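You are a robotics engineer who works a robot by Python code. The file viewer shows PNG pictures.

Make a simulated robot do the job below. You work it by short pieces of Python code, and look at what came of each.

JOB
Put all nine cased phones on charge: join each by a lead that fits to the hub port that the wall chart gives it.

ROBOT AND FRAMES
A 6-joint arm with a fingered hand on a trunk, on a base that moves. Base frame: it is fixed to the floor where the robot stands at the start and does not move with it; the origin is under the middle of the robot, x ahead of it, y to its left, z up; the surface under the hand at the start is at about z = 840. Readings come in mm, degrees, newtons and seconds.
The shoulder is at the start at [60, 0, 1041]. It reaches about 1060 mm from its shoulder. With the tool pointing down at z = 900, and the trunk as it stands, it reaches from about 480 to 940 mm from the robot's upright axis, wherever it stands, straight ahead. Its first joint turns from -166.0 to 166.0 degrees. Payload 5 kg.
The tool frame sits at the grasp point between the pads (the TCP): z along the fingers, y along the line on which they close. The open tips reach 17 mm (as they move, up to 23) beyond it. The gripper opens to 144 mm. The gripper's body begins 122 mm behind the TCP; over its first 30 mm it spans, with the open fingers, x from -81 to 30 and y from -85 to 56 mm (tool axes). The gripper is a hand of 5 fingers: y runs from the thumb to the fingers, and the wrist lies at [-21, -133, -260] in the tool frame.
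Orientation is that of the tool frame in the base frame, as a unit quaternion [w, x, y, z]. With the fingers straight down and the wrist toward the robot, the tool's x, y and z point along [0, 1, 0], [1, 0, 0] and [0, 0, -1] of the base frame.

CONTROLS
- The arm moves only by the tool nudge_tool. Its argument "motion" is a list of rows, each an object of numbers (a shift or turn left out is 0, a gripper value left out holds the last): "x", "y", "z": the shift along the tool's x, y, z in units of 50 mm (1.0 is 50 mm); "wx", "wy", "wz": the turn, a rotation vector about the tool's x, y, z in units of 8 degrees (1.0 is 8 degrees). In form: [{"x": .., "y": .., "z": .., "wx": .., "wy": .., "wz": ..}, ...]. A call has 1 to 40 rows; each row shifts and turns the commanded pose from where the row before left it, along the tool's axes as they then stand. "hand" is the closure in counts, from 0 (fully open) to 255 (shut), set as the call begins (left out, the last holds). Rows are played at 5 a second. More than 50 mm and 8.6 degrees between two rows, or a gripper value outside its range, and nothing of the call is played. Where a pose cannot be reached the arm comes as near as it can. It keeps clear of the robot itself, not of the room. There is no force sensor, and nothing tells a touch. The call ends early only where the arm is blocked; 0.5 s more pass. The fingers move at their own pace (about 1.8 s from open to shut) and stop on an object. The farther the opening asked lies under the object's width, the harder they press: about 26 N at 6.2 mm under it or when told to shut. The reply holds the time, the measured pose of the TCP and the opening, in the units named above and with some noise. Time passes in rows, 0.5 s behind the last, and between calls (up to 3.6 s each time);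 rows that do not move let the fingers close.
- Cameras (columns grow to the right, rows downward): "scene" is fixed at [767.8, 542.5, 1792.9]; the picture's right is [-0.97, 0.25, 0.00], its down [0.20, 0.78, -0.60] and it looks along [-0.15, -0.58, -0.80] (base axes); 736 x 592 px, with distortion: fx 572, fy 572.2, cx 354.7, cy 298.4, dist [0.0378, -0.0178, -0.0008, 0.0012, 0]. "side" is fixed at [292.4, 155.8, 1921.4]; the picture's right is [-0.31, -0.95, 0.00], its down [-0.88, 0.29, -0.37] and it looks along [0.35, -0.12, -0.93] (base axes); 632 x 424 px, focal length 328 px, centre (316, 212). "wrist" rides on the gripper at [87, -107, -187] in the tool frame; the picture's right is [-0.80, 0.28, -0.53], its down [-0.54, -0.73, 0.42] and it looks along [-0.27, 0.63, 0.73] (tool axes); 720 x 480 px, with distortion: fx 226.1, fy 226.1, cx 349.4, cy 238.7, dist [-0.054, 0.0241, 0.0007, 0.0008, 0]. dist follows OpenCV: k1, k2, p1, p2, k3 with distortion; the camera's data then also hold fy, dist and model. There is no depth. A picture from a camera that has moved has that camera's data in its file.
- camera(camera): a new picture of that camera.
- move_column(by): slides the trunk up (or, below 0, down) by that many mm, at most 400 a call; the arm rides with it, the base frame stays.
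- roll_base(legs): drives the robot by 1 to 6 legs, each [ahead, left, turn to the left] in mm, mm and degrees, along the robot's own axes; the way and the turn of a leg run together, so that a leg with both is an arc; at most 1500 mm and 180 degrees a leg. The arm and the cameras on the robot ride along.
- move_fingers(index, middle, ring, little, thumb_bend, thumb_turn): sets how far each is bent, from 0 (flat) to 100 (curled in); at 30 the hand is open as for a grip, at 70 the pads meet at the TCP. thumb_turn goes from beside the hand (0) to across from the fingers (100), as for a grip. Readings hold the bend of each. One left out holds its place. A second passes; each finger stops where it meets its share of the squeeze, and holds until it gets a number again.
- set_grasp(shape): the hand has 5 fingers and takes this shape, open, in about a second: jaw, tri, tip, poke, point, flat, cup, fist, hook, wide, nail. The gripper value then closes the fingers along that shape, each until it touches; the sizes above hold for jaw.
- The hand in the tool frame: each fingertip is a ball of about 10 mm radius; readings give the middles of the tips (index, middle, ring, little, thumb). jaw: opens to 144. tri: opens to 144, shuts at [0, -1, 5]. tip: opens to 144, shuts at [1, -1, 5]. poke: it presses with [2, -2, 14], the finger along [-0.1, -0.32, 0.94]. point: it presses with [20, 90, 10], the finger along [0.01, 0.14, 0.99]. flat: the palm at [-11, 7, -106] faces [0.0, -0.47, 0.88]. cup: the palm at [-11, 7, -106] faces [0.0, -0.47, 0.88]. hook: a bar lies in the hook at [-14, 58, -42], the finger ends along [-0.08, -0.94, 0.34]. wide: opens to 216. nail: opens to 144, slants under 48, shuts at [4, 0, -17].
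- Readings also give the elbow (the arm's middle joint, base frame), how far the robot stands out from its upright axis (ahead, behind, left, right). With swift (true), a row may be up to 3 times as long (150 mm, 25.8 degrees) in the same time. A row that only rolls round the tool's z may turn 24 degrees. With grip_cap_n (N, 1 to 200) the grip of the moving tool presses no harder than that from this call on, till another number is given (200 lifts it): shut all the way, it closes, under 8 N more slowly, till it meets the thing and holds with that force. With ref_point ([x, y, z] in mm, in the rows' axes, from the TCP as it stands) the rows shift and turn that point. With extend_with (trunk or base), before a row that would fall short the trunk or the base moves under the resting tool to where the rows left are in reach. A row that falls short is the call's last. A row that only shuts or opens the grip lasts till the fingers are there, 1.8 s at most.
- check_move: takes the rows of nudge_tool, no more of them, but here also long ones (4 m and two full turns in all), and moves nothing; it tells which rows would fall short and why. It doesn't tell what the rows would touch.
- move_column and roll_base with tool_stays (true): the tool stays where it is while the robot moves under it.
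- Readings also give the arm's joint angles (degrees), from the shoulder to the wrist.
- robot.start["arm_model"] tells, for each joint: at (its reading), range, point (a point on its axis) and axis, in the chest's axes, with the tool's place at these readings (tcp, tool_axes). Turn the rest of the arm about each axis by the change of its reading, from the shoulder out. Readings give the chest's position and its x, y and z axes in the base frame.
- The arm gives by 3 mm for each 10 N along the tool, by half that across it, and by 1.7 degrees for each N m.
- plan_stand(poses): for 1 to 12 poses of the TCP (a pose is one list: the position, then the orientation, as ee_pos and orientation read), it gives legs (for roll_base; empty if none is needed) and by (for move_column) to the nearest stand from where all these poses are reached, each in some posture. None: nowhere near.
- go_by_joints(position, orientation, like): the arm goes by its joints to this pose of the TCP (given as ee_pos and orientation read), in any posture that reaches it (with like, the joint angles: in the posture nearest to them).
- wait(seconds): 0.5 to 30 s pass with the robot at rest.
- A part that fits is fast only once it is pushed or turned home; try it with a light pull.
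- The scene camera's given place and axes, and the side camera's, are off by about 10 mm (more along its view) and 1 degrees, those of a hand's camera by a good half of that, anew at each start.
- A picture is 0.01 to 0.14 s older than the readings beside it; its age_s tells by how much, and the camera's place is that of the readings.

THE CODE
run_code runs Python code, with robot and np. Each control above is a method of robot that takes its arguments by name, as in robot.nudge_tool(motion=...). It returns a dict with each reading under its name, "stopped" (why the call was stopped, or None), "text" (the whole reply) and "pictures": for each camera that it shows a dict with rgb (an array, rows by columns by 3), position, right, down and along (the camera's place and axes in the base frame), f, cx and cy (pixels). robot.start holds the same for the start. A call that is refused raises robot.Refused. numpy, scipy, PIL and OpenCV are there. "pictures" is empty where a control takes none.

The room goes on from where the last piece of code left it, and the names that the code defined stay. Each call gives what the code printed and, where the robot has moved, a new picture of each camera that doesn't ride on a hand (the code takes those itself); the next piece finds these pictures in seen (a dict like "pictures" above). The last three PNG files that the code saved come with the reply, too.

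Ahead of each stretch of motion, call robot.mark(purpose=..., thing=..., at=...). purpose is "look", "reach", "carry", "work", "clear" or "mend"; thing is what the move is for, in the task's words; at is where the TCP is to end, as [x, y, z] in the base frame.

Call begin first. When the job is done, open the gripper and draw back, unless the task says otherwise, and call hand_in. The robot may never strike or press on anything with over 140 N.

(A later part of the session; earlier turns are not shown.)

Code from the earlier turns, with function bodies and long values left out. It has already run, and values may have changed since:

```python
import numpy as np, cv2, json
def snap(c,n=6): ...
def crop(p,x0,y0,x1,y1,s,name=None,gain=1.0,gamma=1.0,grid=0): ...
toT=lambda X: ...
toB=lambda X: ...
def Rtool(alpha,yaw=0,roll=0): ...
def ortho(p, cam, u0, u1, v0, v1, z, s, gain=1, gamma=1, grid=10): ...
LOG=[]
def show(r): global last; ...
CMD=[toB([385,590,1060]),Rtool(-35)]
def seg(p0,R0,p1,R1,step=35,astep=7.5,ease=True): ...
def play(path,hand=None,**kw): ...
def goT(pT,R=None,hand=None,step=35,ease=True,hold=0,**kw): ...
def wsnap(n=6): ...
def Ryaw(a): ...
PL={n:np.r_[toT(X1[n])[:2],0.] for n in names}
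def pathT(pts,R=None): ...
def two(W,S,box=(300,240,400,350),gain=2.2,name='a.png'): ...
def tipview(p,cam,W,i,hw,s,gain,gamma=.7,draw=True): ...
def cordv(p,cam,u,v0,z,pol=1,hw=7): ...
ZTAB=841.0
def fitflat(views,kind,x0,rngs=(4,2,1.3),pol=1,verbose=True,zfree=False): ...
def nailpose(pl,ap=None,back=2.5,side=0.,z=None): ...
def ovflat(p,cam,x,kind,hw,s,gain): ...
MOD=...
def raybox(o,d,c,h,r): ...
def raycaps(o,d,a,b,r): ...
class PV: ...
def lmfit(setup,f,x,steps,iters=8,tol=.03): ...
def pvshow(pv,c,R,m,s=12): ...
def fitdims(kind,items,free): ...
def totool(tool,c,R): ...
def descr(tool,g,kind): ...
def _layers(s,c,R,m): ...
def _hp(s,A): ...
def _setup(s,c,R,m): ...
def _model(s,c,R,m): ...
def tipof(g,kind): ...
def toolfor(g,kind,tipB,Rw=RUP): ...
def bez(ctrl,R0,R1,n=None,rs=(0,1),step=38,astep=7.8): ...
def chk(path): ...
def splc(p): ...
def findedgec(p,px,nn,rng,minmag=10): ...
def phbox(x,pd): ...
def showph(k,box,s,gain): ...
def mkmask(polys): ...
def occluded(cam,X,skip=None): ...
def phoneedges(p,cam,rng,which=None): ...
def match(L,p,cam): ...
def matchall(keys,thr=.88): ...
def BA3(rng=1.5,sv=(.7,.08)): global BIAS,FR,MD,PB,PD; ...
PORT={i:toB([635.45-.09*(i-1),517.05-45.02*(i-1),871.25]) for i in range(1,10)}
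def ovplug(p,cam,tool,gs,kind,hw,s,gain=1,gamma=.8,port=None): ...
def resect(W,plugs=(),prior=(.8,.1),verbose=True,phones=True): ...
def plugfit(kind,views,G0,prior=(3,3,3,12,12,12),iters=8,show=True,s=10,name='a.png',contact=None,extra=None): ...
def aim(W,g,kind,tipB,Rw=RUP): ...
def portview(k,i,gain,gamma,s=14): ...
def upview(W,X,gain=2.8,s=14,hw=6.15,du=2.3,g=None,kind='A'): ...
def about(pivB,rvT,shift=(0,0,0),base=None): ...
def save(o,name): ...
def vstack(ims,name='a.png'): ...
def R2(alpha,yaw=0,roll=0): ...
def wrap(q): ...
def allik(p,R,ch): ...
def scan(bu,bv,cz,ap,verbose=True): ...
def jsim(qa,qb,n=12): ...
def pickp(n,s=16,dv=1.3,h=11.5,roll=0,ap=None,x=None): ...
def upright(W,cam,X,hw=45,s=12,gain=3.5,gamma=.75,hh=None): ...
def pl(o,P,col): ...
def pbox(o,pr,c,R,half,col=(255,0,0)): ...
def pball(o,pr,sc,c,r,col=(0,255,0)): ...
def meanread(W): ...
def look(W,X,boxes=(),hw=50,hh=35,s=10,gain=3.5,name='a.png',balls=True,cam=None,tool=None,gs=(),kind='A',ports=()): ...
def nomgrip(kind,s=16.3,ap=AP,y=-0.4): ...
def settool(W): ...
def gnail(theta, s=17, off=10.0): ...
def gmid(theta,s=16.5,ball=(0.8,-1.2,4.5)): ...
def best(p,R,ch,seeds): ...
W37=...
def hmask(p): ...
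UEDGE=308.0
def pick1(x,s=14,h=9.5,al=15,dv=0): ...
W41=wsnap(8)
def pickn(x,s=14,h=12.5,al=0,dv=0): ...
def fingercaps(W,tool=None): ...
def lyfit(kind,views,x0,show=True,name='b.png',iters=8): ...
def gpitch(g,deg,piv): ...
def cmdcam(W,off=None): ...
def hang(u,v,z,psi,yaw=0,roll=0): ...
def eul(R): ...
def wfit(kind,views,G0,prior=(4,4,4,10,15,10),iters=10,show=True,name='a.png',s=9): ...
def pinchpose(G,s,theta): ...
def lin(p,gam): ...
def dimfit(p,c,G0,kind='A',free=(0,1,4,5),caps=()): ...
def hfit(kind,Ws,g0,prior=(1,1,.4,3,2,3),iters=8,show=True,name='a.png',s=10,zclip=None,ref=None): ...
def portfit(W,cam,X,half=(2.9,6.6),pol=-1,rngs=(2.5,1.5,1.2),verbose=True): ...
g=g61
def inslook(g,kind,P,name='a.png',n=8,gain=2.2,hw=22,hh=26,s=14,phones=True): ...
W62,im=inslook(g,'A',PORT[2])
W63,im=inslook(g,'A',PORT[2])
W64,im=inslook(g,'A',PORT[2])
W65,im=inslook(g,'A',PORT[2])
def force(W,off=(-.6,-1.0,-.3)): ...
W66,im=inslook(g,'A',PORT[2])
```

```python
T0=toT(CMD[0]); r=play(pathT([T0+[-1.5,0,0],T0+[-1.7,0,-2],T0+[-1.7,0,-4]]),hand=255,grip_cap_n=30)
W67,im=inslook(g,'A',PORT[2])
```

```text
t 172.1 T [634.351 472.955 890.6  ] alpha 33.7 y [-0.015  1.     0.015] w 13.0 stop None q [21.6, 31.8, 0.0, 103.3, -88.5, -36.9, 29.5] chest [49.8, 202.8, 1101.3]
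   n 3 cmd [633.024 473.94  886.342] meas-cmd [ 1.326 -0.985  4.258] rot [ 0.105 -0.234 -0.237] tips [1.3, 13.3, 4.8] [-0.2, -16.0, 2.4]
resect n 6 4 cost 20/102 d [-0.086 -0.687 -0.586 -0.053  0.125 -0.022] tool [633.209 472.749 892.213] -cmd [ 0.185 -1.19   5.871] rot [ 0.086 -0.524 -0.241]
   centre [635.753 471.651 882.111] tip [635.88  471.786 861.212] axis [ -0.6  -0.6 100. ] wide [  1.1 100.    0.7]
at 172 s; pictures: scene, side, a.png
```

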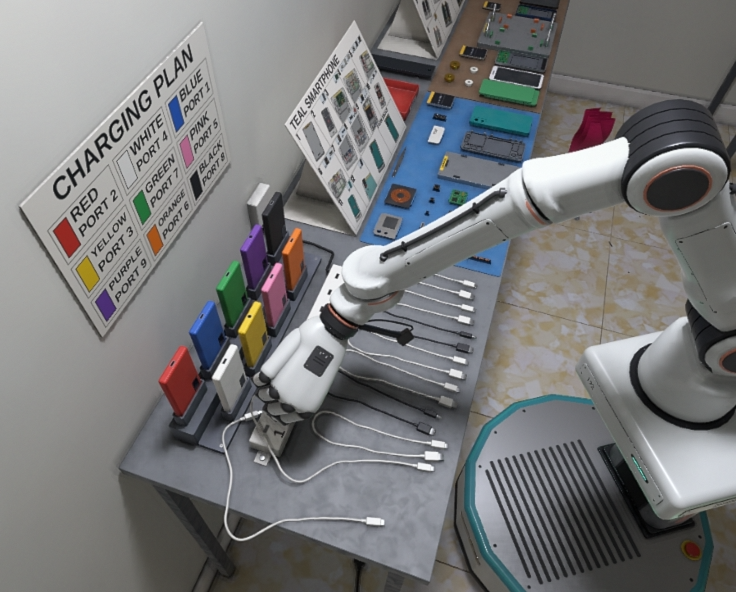

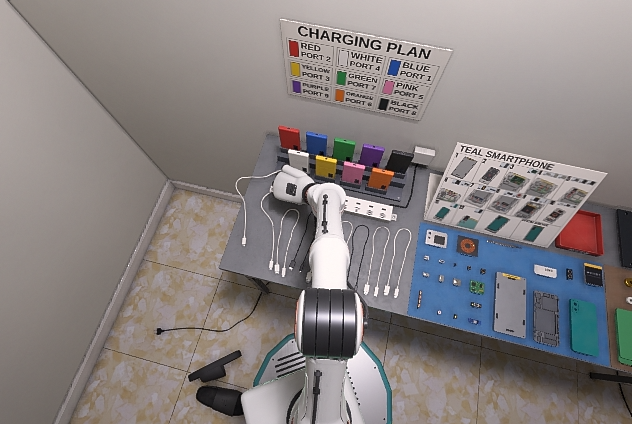

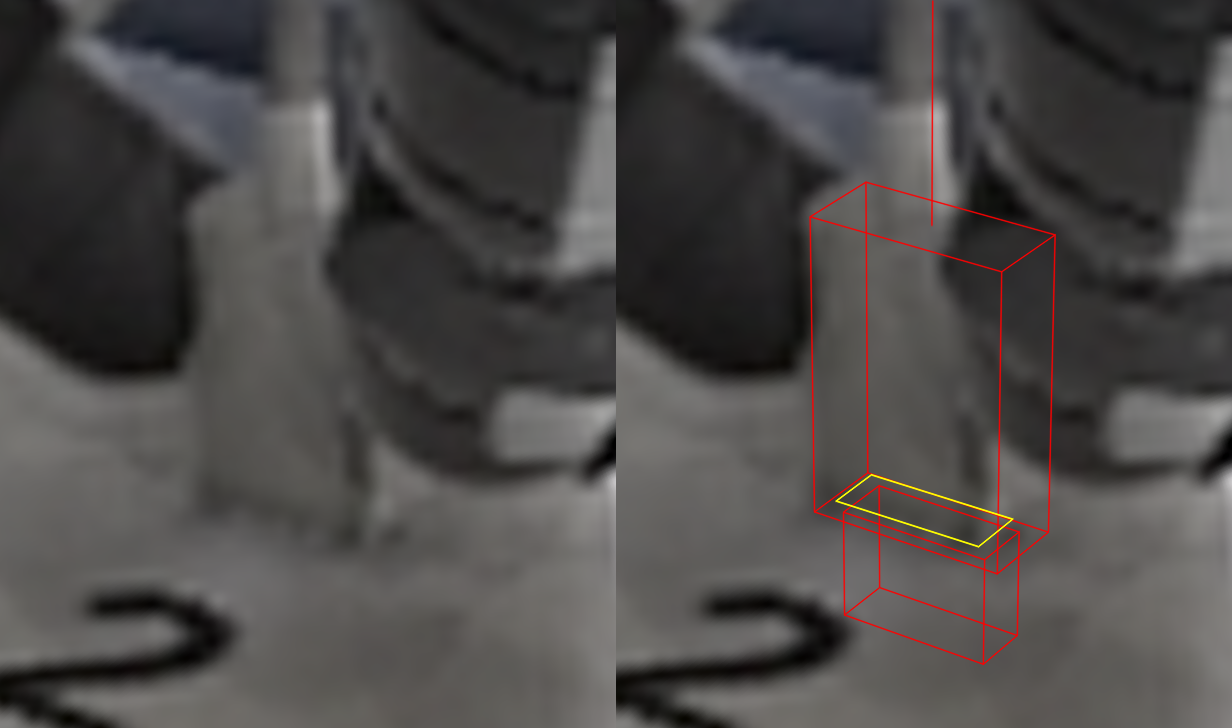

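```python
T0=toT(CMD[0]); r=play(pathT([T0+[0,0,4],T0+[0,0,7],T0+[0,0,8.8]]))
W68,im=inslook(g,'A',PORT[2])
```

```text
t 173.0 T [633.254 471.889 893.3  ] alpha 33.5 y [-0.017  1.     0.014] w 12.9 stop None q [21.6, 31.5, 0.0, 103.2, -89.6, -37.1, 30.8] chest [51.6, 202.2, 1101.3]
   n 3 cmd [633.024 473.94  895.142] meas-cmd [ 0.23  -2.051 -1.842] rot [-0.    -0.003 -0.118] tips [1.7, 14.9, 5.3] [1.5, -16.1, 3.5]
resect n 6 4 cost 24/103 d [-0.493 -0.665  0.066 -0.134  0.093  0.004] tool [633.066 472.605 893.603] -cmd [ 0.042 -1.335 -1.539] rot [-0.015 -0.078 -0.136]
   centre [635.534 471.494 883.484] tip [635.497 471.593 862.584] axis [  0.2  -0.5 100. ] wide [  0.9 100.    0.5]
at 173 s; pictures: scene, side, a.png
```

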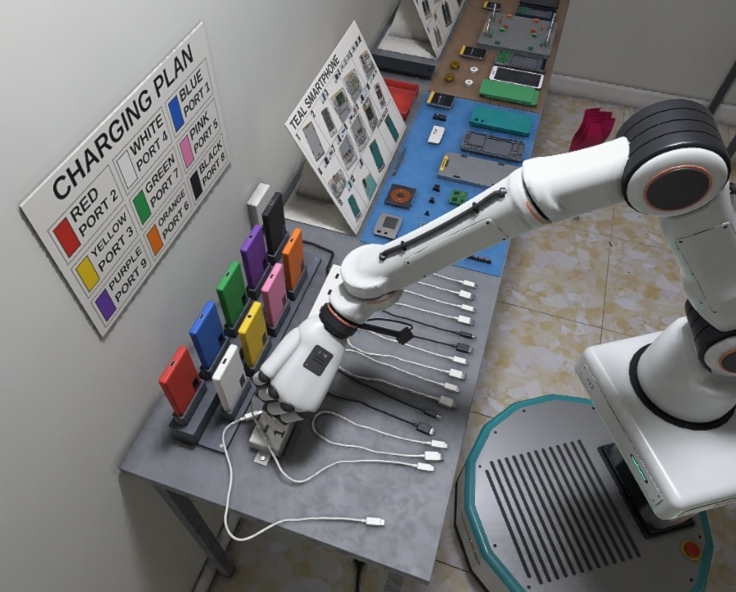

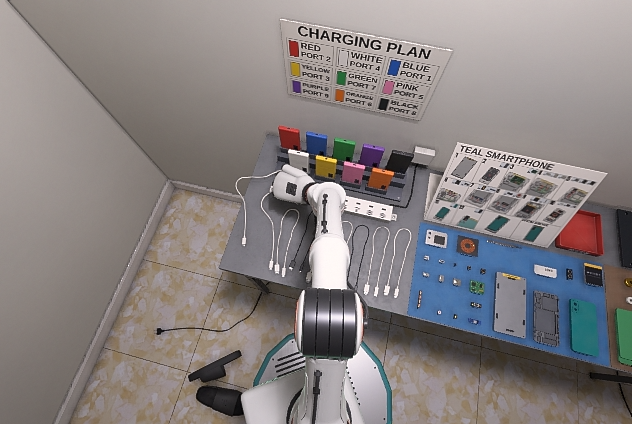

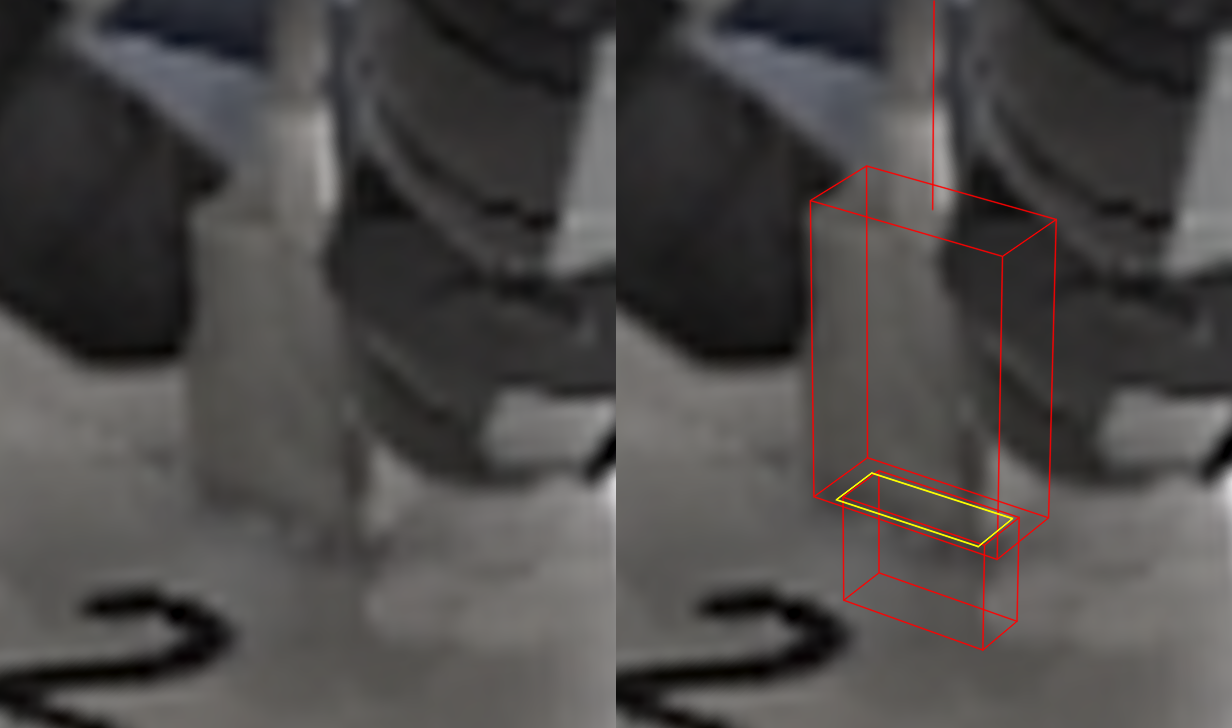

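```python
robot.mark(purpose='clear',thing='hub plug of lead 2',at=toB([570,474,975]).round().tolist())
T0=toT(CMD[0]); r=play(pathT([T0+[0,0,-1.6],T0+[0,0,-1.6]]),hand=205,grip_cap_n=26)
p0=CMD[0].copy(); pU=toB([362,486,905]); RU=Rtool(0,0)
robot.mark(purpose='reach',thing='phone plug of lead 2',at=toB([357,482,838]).round().tolist())
path=bez([p0,p0-CMD[1][:,2]*75,toB([520,480,1010]),pU+[0,0,60],pU],CMD[1],RU,rs=(.25,1),step=40); chk(path)
r=play(path)
r=show(robot.set_grasp(shape='nail')); LOG[-1]['cmd']=(CMD[0].copy(),CMD[1].copy())
W69=wsnap(8); S69=snap('scene',8); c=resect(W69,['A5','C5'],phones=False)
save(ortho(W69,c,300,440,390,560,845,6,gain=3,grid=10),'a.png'); save(crop(S69,170,330,400,560,4),'b.png')
```

```text
t 173.9 T [633.338 471.943 893.7  ] alpha 33.5 y [-0.017  1.     0.014] w 20.7 stop None q [21.6, 31.5, 0.0, 103.2, -89.5, -37.2, 30.7] chest [51.5, 202.3, 1101.4]
   n 2 cmd [633.024 473.94  893.542] meas-cmd [ 0.314 -1.997  0.158] rot [-0.    -0.003 -0.118] tips [1.8, 19.0, 4.9] [1.3, -20.3, 3.4]
   rows 11 max joint step 11 smin 0.21 [  16.    6.  106. -114.  -53.   32.] [ 21.  28. 126. -91. -37.  81.] cam z min 1017
t 176.6 T [362.531 485.58  903.3  ] alpha 0.0 y [-0.002  1.     0.   ] w 28.2 stop None q [15.8, 12.0, 0.0, 125.1, -111.8, -52.7, 80.2] chest [51.2, 202.6, 1101.4]
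   n 11 cmd [362. 486. 905.] meas-cmd [ 0.531 -0.42  -1.7  ] rot [ 0.    -0.     0.116] tips [0.7, 23.4, 6.1] [0.5, -24.9, 4.8]
t 177.5 T [362.062 485.753 903.8  ] alpha 0.1 y [-0.     1.     0.001] w 130.3 stop None q [15.8, 11.9, 0.0, 125.2, -111.7, -52.6, 80.1] chest [50.1, 202.3, 1100.7]
resect n 23 2 cost 33/126 d [-2.378 -0.218  0.036  0.095  0.07   0.022] tool [360.514 485.435 904.939] -cmd [-1.486 -0.565 -0.061] rot [ 0.085 -0.178  0.174]
at 181 s; pictures: scene, side, a.png, b.png
```

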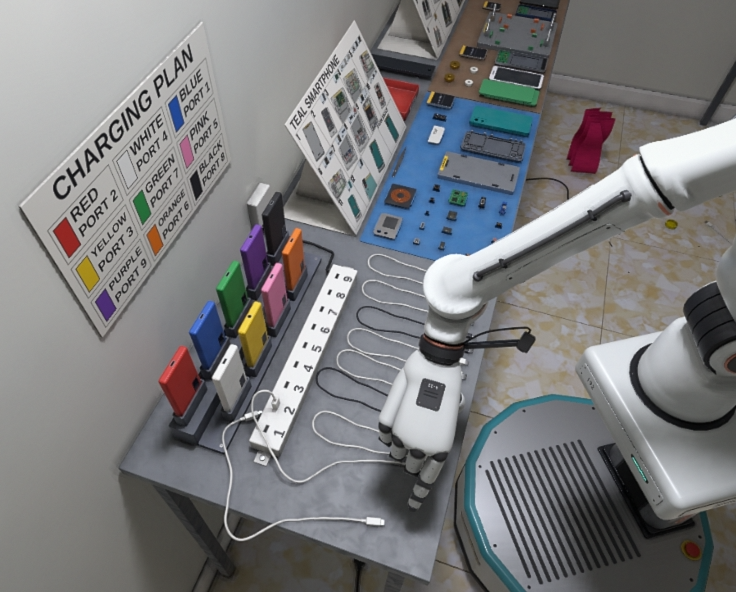

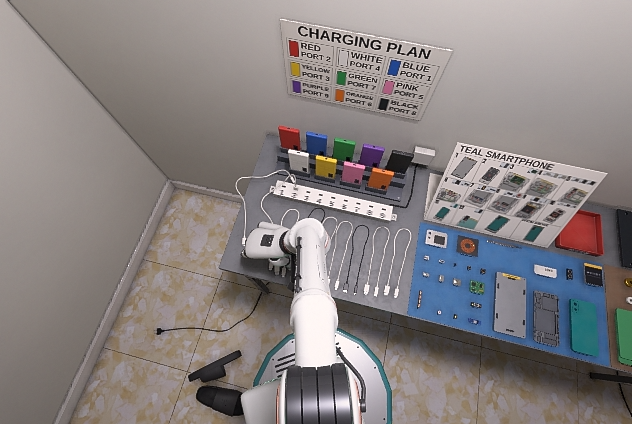

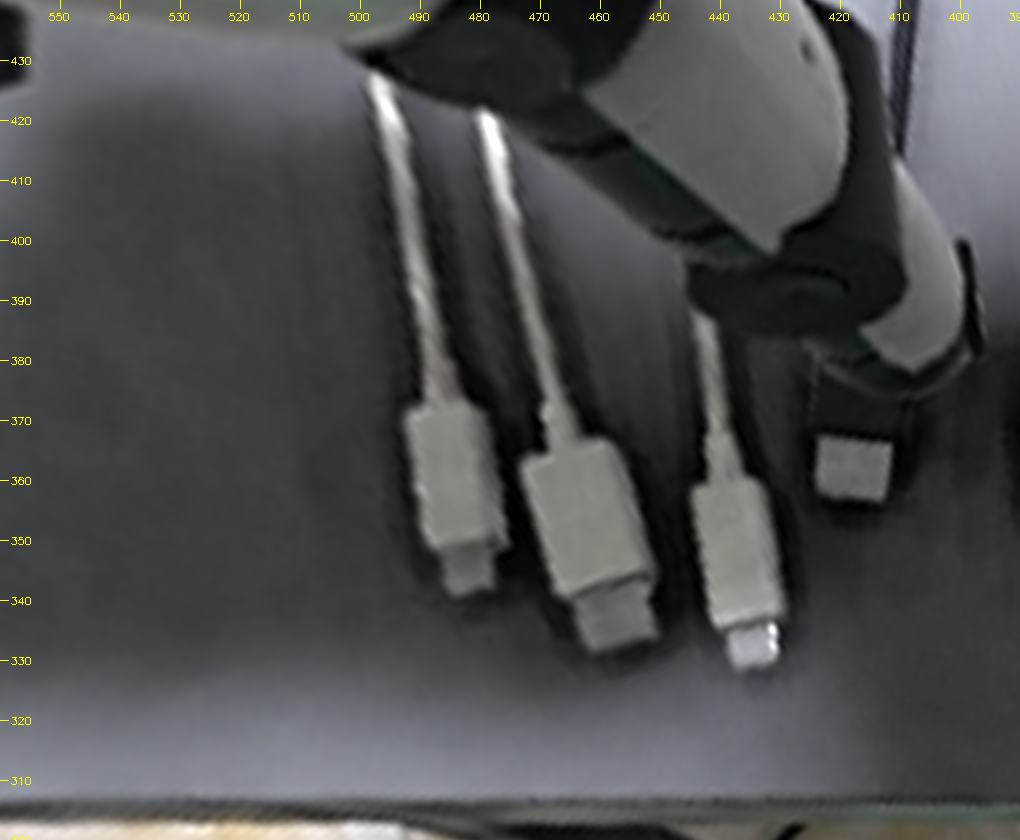

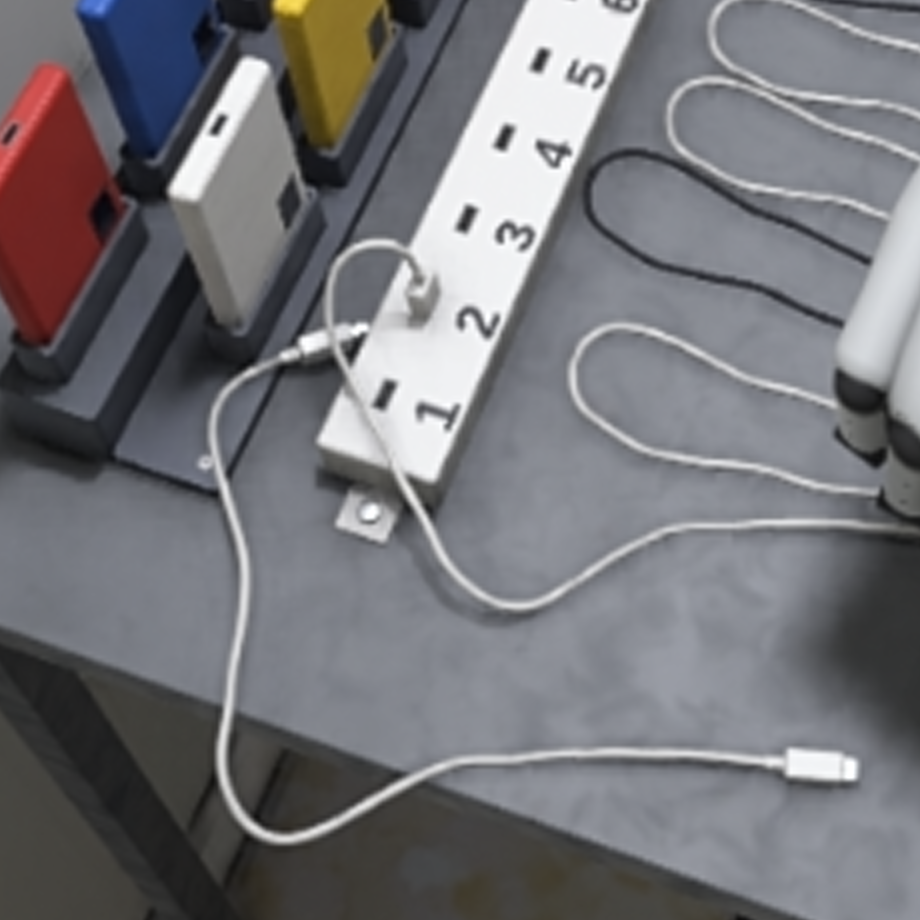

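```python
c=W69['camr']
PL['C2']=lyfit('C',[(W69,c)],np.array([360,483.5,10.]),name='a.png'); PL['A3']=lyfit('A',[(W69,c)],np.array([353,461,14.]),show=False); PL['C3']=lyfit('C',[(W69,c)],np.array([347.5,436.5,8.]),show=False)
x,m,cost=dimfit(W69,c,(toB([PL['C2'][0],PL['C2'][1],844.25]),Ryaw(PL['C2'][2])),'C'); print(m,cost)
for n in ('C5','C6'):
    for W in (W37,W41):
        try:
            x,m,cost=dimfit(W,W['camr'],(toB([PL[n][0],PL[n][1],844.25]),Ryaw(PL[n][2])),'C'); print(n,x[:3],m,cost)
        except Exception as e: print(n,'x')
```

```text
lyfit C [360.07  484.187   9.411] sd [0.039 0.026 0.15 ] cost 1.80
lyfit A [353.025 462.039  16.736] sd [0.029 0.02  0.101] cost 1.43
lyfit C [347.252 436.758   9.554] sd [0.025 0.017 0.1  ] cost 1.72
[12.004  5.983  3.233  1.     6.409  4.408  1.508  1.     2.3    7.   ] 1.7547964674744534
C5 [-0.002  0.129  0.451] [11.662  5.944  3.194  1.     6.784  4.165  1.265  1.     2.3    7.   ] 1.919686388221283
C5 [-0.131  0.079  0.744] [11.816  6.024  3.274  1.     6.383  4.141  1.241  1.     2.3    7.   ] 1.8968191295665275
C6 [-0.284  0.887  0.842] [12.012  7.401  4.651  1.     6.69   5.106  2.206  1.     2.3    7.   ] 1.3385082258289625
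C6 x
at 181 s; pictures: a.png
```

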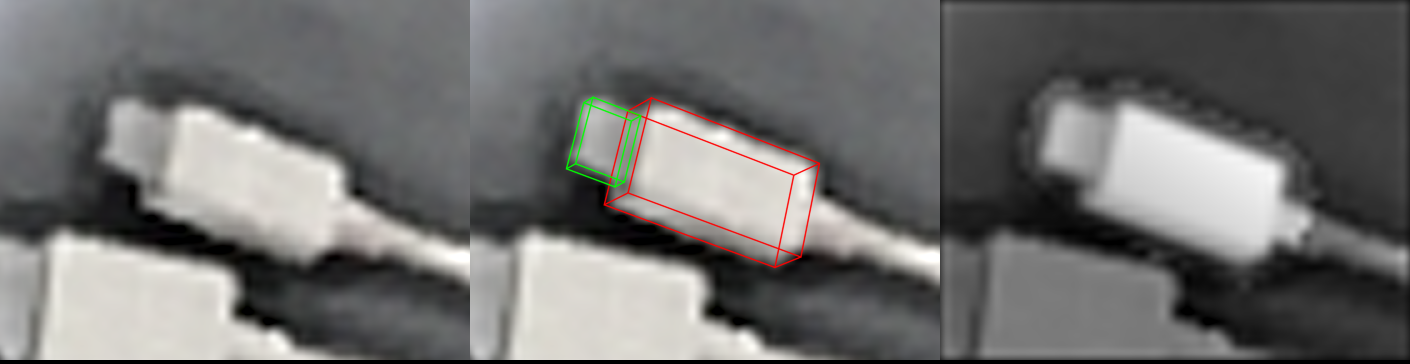

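```python
OFF1=np.array([-1.1,-1.0,0.0])
x=PL['C2']; Rd=Rtool(0,x[2],-6); IDX=np.array([3.8,21.5,-16.0])
def idxpose(x,dv,h,s=12.5): return toB([x[0],x[1],ZTAB+h])+Ryaw(x[2])@np.array([s-12,dv,0])-Rd@IDX-toB(OFF1)
pa=idxpose(x,4,27); pb=idxpose(x,4,17); pc=idxpose(x,26,17)
path=seg(CMD[0],CMD[1],pa,Rd,step=7)+seg(pa,Rd,pb,Rd,step=6); chk(path)
r=play(path,hand=220,grip_cap_n=26)
W70=wsnap(3); i1=look(W70,toB([360,484,848]),['C2','A3'],hw=45,hh=30,s=8,name=None)
r=play(seg(pb,Rd,pc,Rd,step=8))
W71=wsnap(3); i2=look(W71,toB([360,494,848]),['C2','A3'],hw=45,hh=30,s=8,name=None); save(np.hstack([i1,i2]),'a.png')
```

```text
rows 14 max joint step 1 smin 0.34 [  15.   12.  121. -120.  -53.   75.] [  16.   21.  125. -112.  -51.   80.] cam z min 1041
t 185.8 T [368.275 467.858 844.6  ] alpha 0.9 y [-0.165  0.981 -0.107] w 19.2 stop None q [14.9, 21.0, 0.0, 121.1, -119.2, -50.9, 75.0] chest [50.3, 202.2, 1100.7]
   n 14 cmd [368.528 467.092 844.335] meas-cmd [-0.253  0.766  0.265] rot [-0.138  0.12   0.13 ] tips [4.8, 20.0, -16.7] [2.8, -20.1, -17.1]
t 186.9 T [363.856 489.056 843.7  ] alpha 1.0 y [-0.165  0.98  -0.108] w 19.2 stop None q [12.1, 21.6, 0.0, 120.3, -118.9, -49.5, 76.7] chest [50.4, 202.4, 1100.7]
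   n 4 cmd [364.931 488.796 844.335] meas-cmd [-1.075  0.26  -0.635] rot [-0.203 -0.028  0.137] tips [4.1, 21.1, -15.2] [2.9, -21.9, -18.1]
at 187 s; pictures: scene, side, a.png
```

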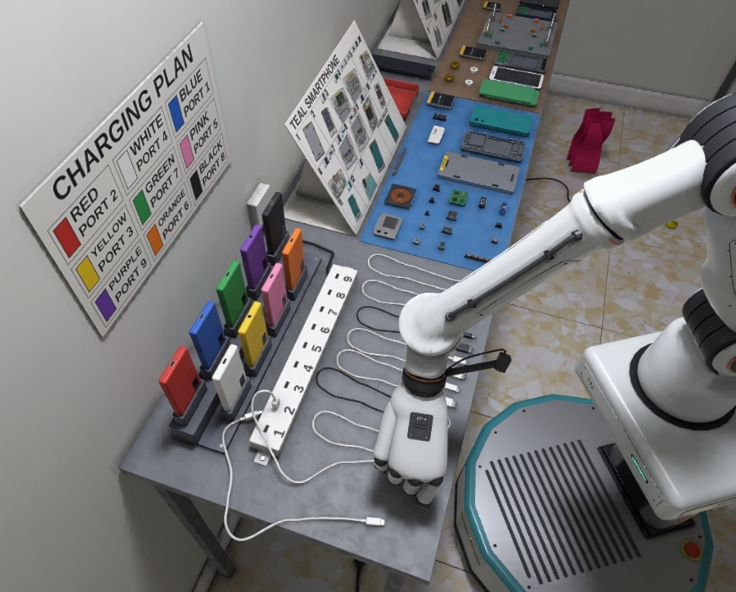

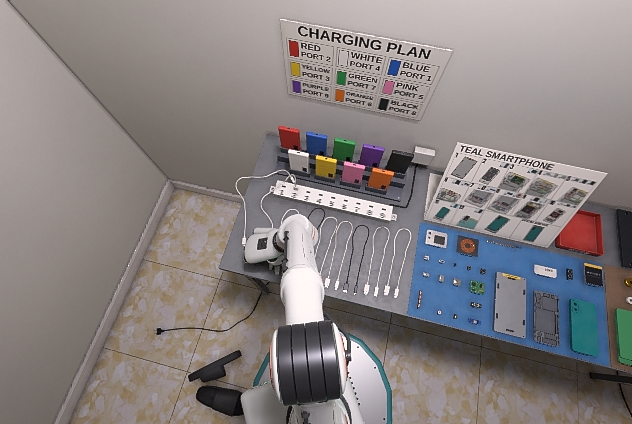

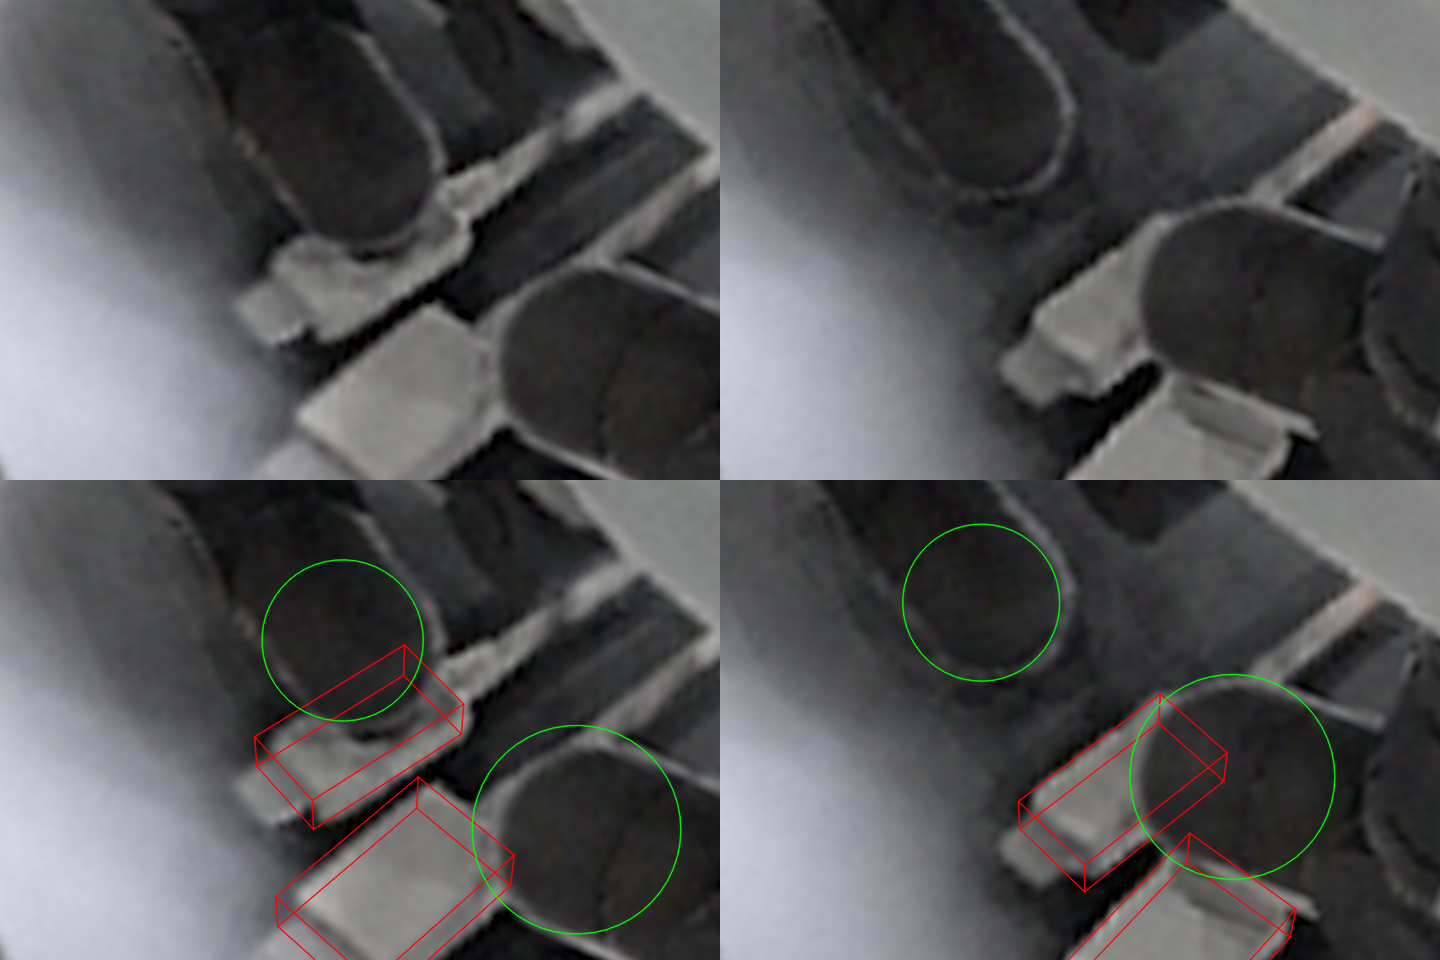

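```python
THB=np.array([3.0,-21.2,-17.8])
def thbpose(x,dv,h,R,s=13.5): return toB([x[0],x[1],ZTAB+h])+Ryaw(x[2])@np.array([s-12,dv,0])-R@THB-toB(OFF1)
pa=thbpose(x,-16.2,22,Rd); pb=thbpose(x,-16.2,17.3,Rd); pc=thbpose(x,-12,17.0,Rd); pd_=thbpose(x,5,17.0,Rd)
r=play([(pa,Rd),(pb,Rd),(pb,Rd),(pc,Rd)]+seg(pc,Rd,pd_,Rd,step=8))
W72=wsnap(4); i2=look(W72,toB([360,494,848]),['C2','A3'],hw=45,hh=30,s=9)
```

```text
t 188.9 T [362.371 509.769 836.6  ] alpha 0.9 y [-0.163  0.981 -0.108] w 19.2 stop None q [9.5, 22.9, 0.0, 119.5, -118.0, -47.8, 77.1] chest [50.4, 202.4, 1100.7]
   n 7 cmd [361.648 509.82  838.082] meas-cmd [ 0.722 -0.051 -1.482] rot [-0.242  0.073  0.019] tips [4.1, 21.1, -15.2] [2.6, -21.0, -17.1]
at 189 s; pictures: scene, side, a.png
```

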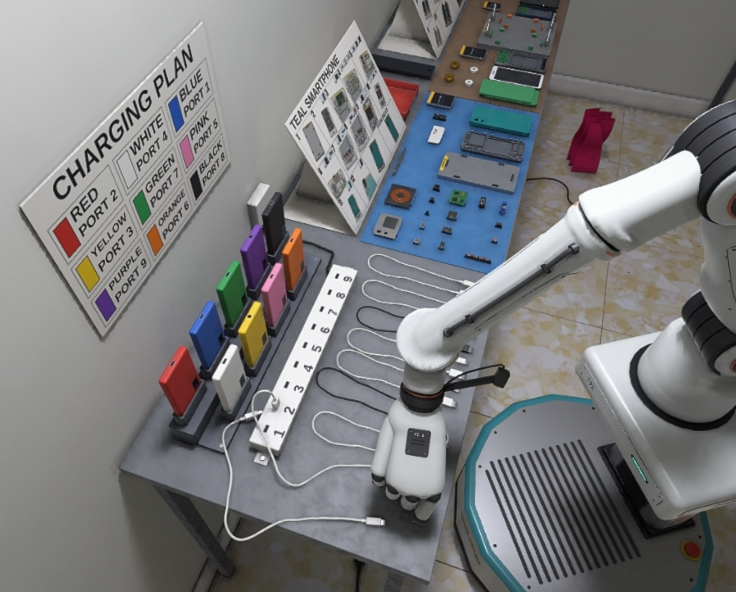

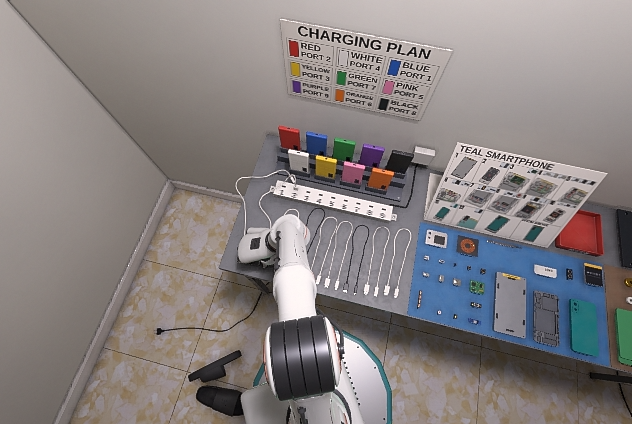

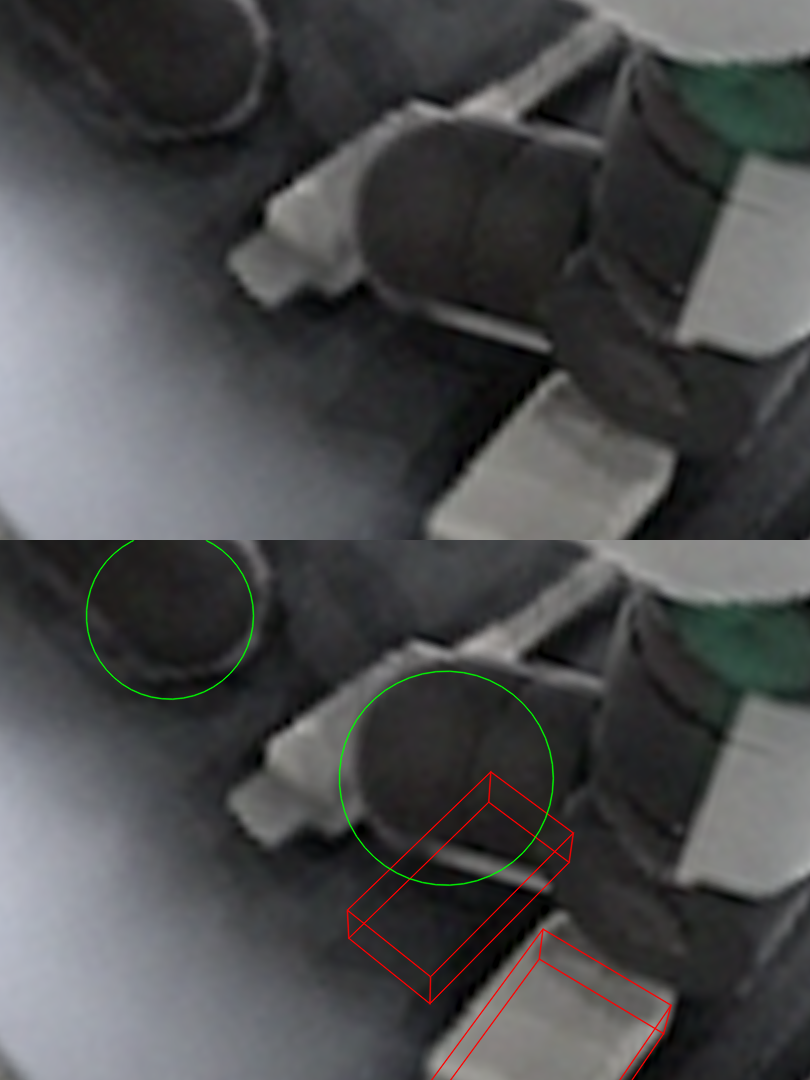

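```python
c=resect(W72,['A5','C5'],phones=False)
x=lyfit('C',[(W72,c)],PL['C2']+[-3,18,-5],name='b.png'); PL['C2']=x
p1,R1=pickn(x,s=14,h=11.2,dv=0.5)
pm=p1+[0,0,4.5]
r=play([(pm,R1),(p1,R1)]); r=play([tuple(CMD)]*2,hand=255,grip_cap_n=5)
W73=wsnap(3); i1=look(W73,None,['C2'],hw=35,hh=28,s=9,name=None)
p0=CMD[0].copy(); r=play([(p0+[0,0,d],R1) for d in (4,11)])
W74=wsnap(3); i2=look(W74,None,['C2'],hw=35,hh=28,s=9,name=None); save(np.hstack([i1,i2]),'a.png')
```

```text
resect n 20 1 cost 19/89 d [-2.994 -1.292  0.148 -0.063  0.016 -0.015] tool [360.452 509.131 837.588] -cmd [-1.196 -0.688 -0.493] rot [-0.135  0.01   0.004]
lyfit C [358.047 504.665   5.089] sd [0.068 0.039 0.153] cost 2.06
t 189.8 T [364.666 507.324 835.8  ] alpha -0.0 y [-0.089  0.996 -0.004] w 19.5 stop None q [13.3, 23.1, 0.0, 122.0, -107.3, -49.1, 68.5] chest [50.3, 202.3, 1100.7]
   n 2 cmd [364.636 507.157 835.2  ] meas-cmd [0.03  0.166 0.6  ] rot [-0.254  0.034  0.032] tips [4.6, 20.4, -14.6] [2.7, -20.9, -17.7]
t 191.4 T [364.099 508.386 834.1  ] alpha 0.1 y [-0.089  0.996 -0.004] w 6.0 stop None q [13.3, 23.2, 0.0, 122.2, -107.0, -48.9, 68.1] chest [50.3, 202.3, 1100.7]
   n 2 cmd [364.636 507.157 835.2  ] meas-cmd [-0.537  1.228 -1.1  ] rot [-0.217 -0.075  0.032] tips [5.2, 12.0, -15.3] [3.6, -15.8, -17.9]
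t 192.4 T [366.04  508.331 845.3  ] alpha 0.1 y [-0.089  0.996 -0.004] w 5.3 stop None q [13.4, 21.8, 0.0, 122.1, -108.1, -49.8, 70.1] chest [50.4, 202.3, 1100.7]
   n 2 cmd [364.636 507.157 846.2  ] meas-cmd [ 1.403  1.173 -0.9  ] rot [-0.217 -0.075  0.032] tips [5.2, 12.0, -15.3] [2.7, -14.2, -17.9]
at 193 s; pictures: scene, side, b.png, a.png
```

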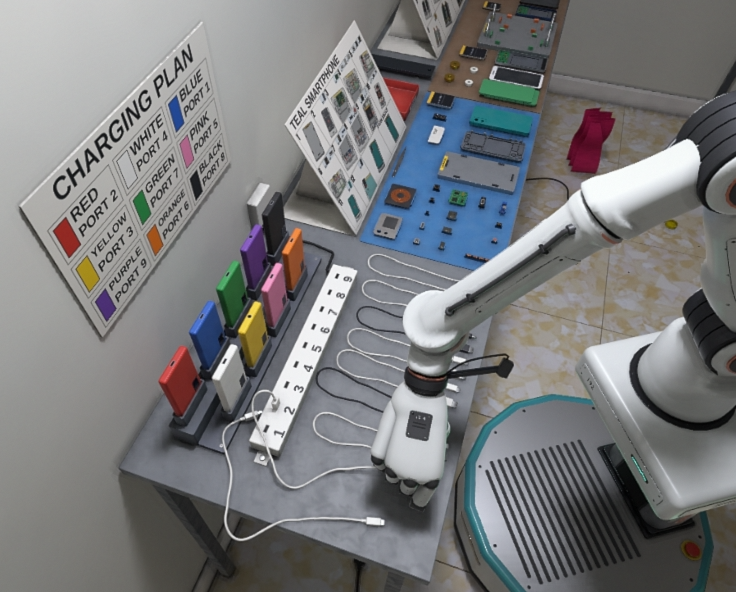

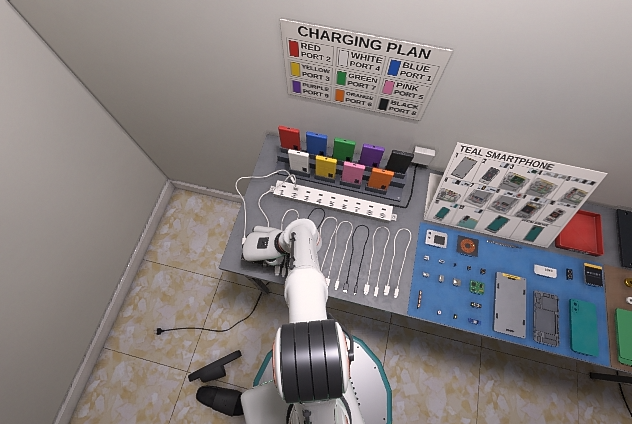

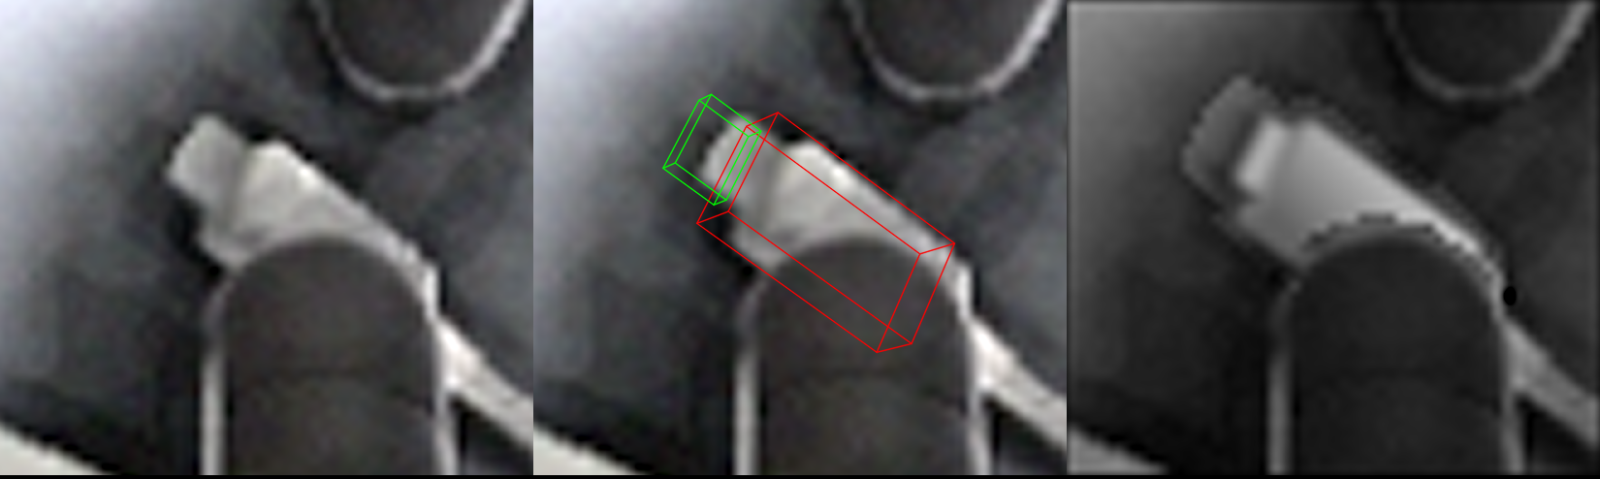

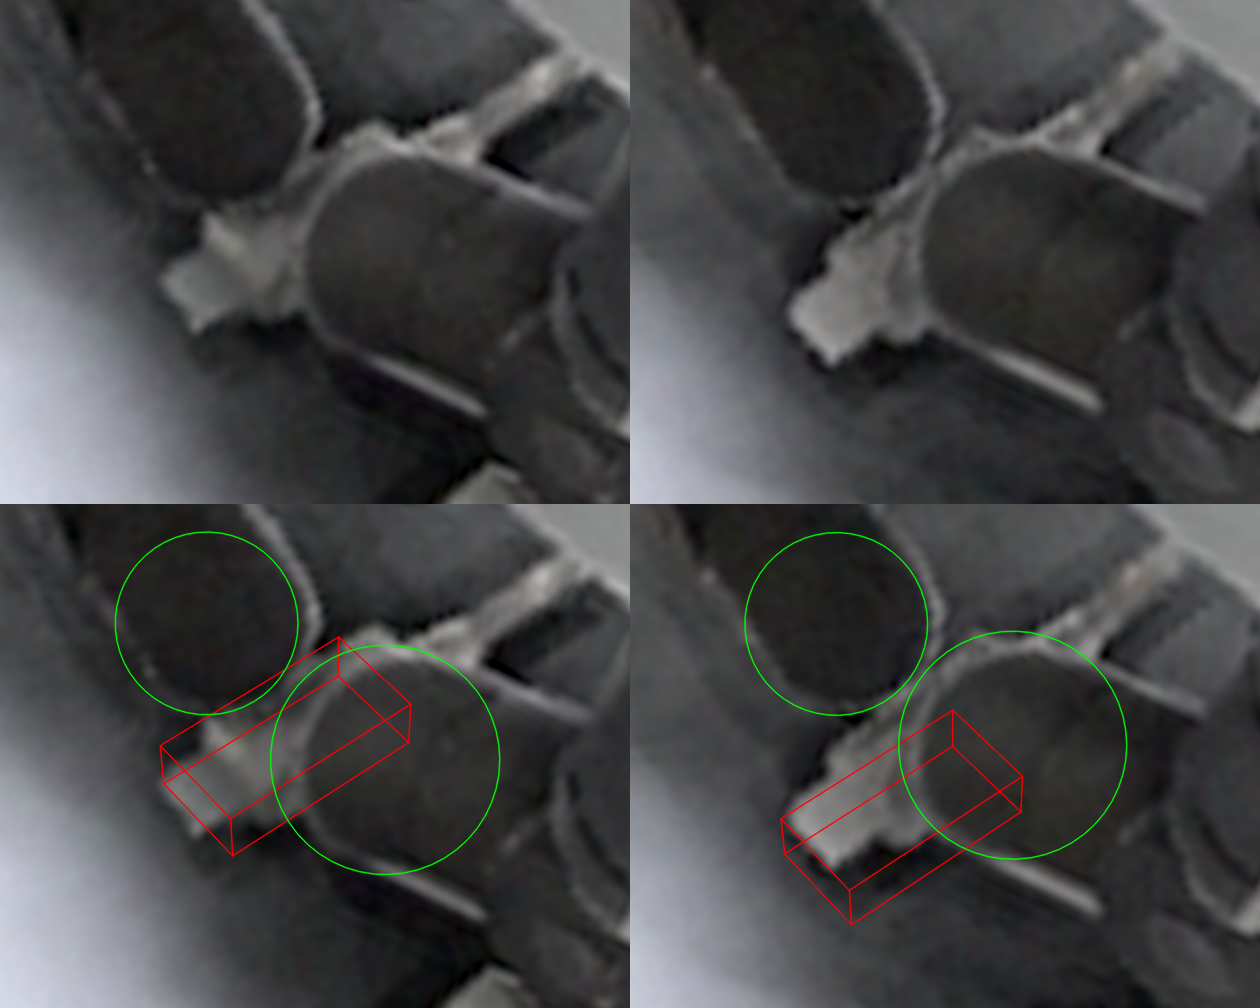

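```python
pE,RE=pickn([UEDGE-15-12,512,0],s=10.5,h=3)
robot.mark(purpose='carry',thing='phone plug of lead 2',at=pE.round().tolist())
p0=CMD[0].copy(); path=bez([p0,p0+toB([-35,2,2]),pE+toB([8,0,18]),pE],CMD[1],RE,n=7,step=18); chk(path)
r=play(path)
W75=wsnap(3); i1=look(W75,None,[],hw=45,hh=40,s=7,balls=False,name=None)[:560]
r=play([tuple(CMD)]*2,hand=205,grip_cap_n=26)
W76=wsnap(3); i2=look(W76,None,[],hw=45,hh=40,s=7,balls=False,name=None)[:560]; save(np.hstack([i1,i2]),'a.png')
```

```text
rows 7 max joint step 3 smin 0.25 [   8.   15.  125. -107.  -49.   59.] [ 13.  20. 137. -95. -40.  69.] cam z min 1014
t 194.3 T [284.232 513.664 827.3  ] alpha -0.2 y [-0.002  1.     0.003] w 5.0 stop None q [8.0, 15.3, 0.0, 136.9, -94.7, -40.4, 58.6] chest [50.1, 202.5, 1100.7]
   n 7 cmd [284.2 513.5 827. ] meas-cmd [0.032 0.164 0.3  ] rot [0.187 0.175 0.116] tips [5.2, 12.0, -15.3] [2.7, -14.2, -17.9]
t 196.2 T [284.203 513.526 827.3  ] alpha -0.2 y [-0.004  1.     0.003] w 27.8 stop None q [8.1, 15.4, 0.0, 136.9, -94.7, -40.5, 58.6] chest [50.1, 202.5, 1100.7]
   n 2 cmd [284.2 513.5 827. ] meas-cmd [0.003 0.026 0.3  ] rot [0.187 0.175 0.258] tips [2.4, 24.5, -16.2] [3.0, -24.5, -18.4]
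at 196 s; pictures: scene, side, a.png
```

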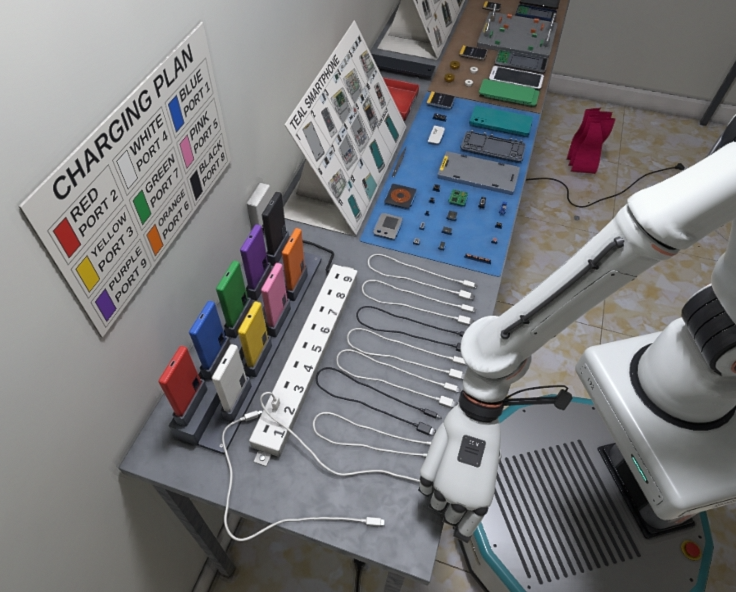

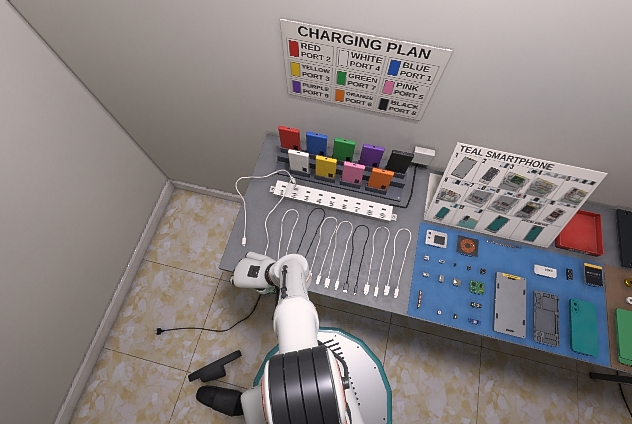

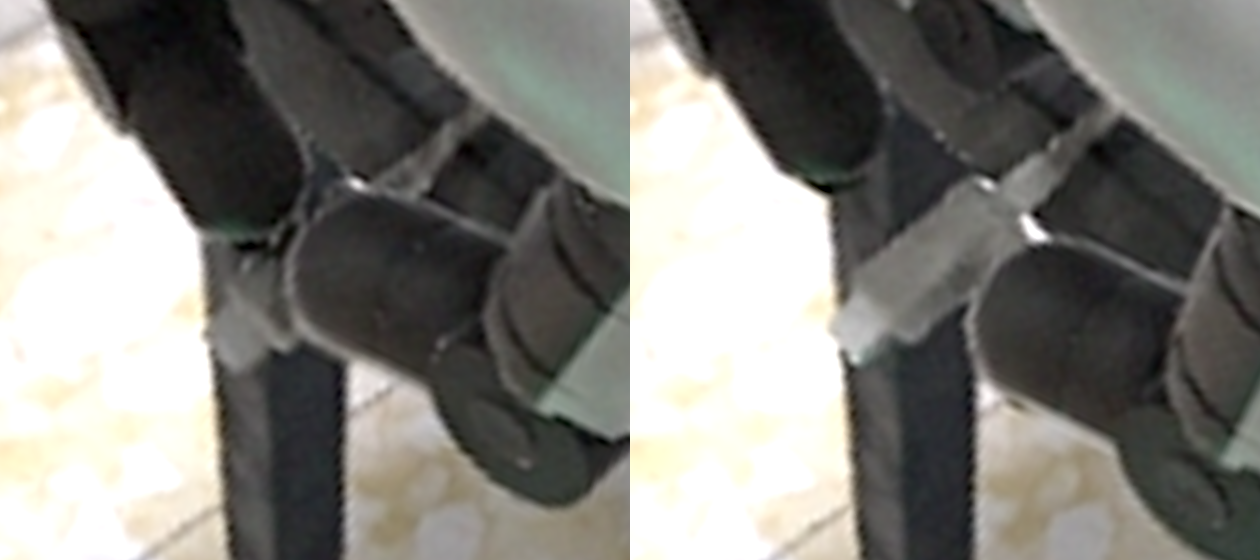

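```python
def lyfit2(kind,views,x0,da=(-4,-2,0,2,4),dl=(-2,0,2),name='b.png',show=True):
    m=MOD[kind]; zc=ZTAB+m[2]; P=lambda x:(toB([x[0],x[1],zc]),Ryaw(x[2])); y=np.radians(x0[2]); best=[]
    pv=[PV(p,c,*P(x0),m,caps=fingercaps(p) if (p['cam']=='wrist' and p['read']['gripper_width']<60) else (),ss=3) for p,c in views]
    for a in da:
        for l in dl:
            x=np.array([x0[0]+a*np.cos(y)-l*np.sin(y),x0[1]+a*np.sin(y)+l*np.cos(y),x0[2]]); cs=[]
            for v in pv: v.setup(*P(x),m); r_=v.res(*P(x),m)*v.sc; cs.append(np.mean(np.minimum(np.abs(r_),15)))
            best.append((sum(cs),x))
    best.sort(key=lambda t:t[0]); return lyfit(kind,views,best[0][1],show=show,name=name)
robot.mark(purpose='mend',thing='lead 1, by its phone plug',at=toB([420,598,836]).round().tolist())
p1,R1=pickn(PL['C1'],s=13,h=30); p0=CMD[0].copy()
path=bez([p0,p0+[0,0,45],p1+toB([-30,-20,25]),p1],CMD[1],R1,step=30); chk(path)
r=play(path,hand=218)
W77=wsnap(6); c=resect(W77,[],phones=False); PL['C1']=lyfit2('C',[(W77,c)],PL['C1'],name='a.png')
S77=snap('scene',6); save(crop(S77,170,330,500,590,3),'b.png')
```

```text
rows 9 max joint step 6 smin 0.26 [   6.   13.  103. -113.  -54.   62.] [  8.  32. 137. -98. -41.  83.] cam z min 1025
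t 198.5 T [419.423 598.702 852.7  ] alpha -0.0 y [-0.174  0.985  0.002] w 20.0 stop None q [6.3, 32.3, 0.0, 103.2, -112.6, -54.2, 82.1] chest [50.8, 202.7, 1100.2]
   n 9 cmd [419.52  598.487 854.   ] meas-cmd [-0.097  0.215 -1.3  ] rot [0.107 0.042 0.078] tips [4.2, 20.7, -15.4] [2.8, -21.2, -17.7]
resect n 14 0 cost 5/34 d [-0.136  0.18  -0.319 -0.061 -0.14   0.027] tool [417.779 597.289 854.366] -cmd [-1.742 -1.199  0.366] rot [ 0.073 -0.037  0.137]
lyfit C [416.292 593.175   1.904] sd [0.089 0.177 0.718] cost 1.74
at 199 s; pictures: scene, side, a.png, b.png
```

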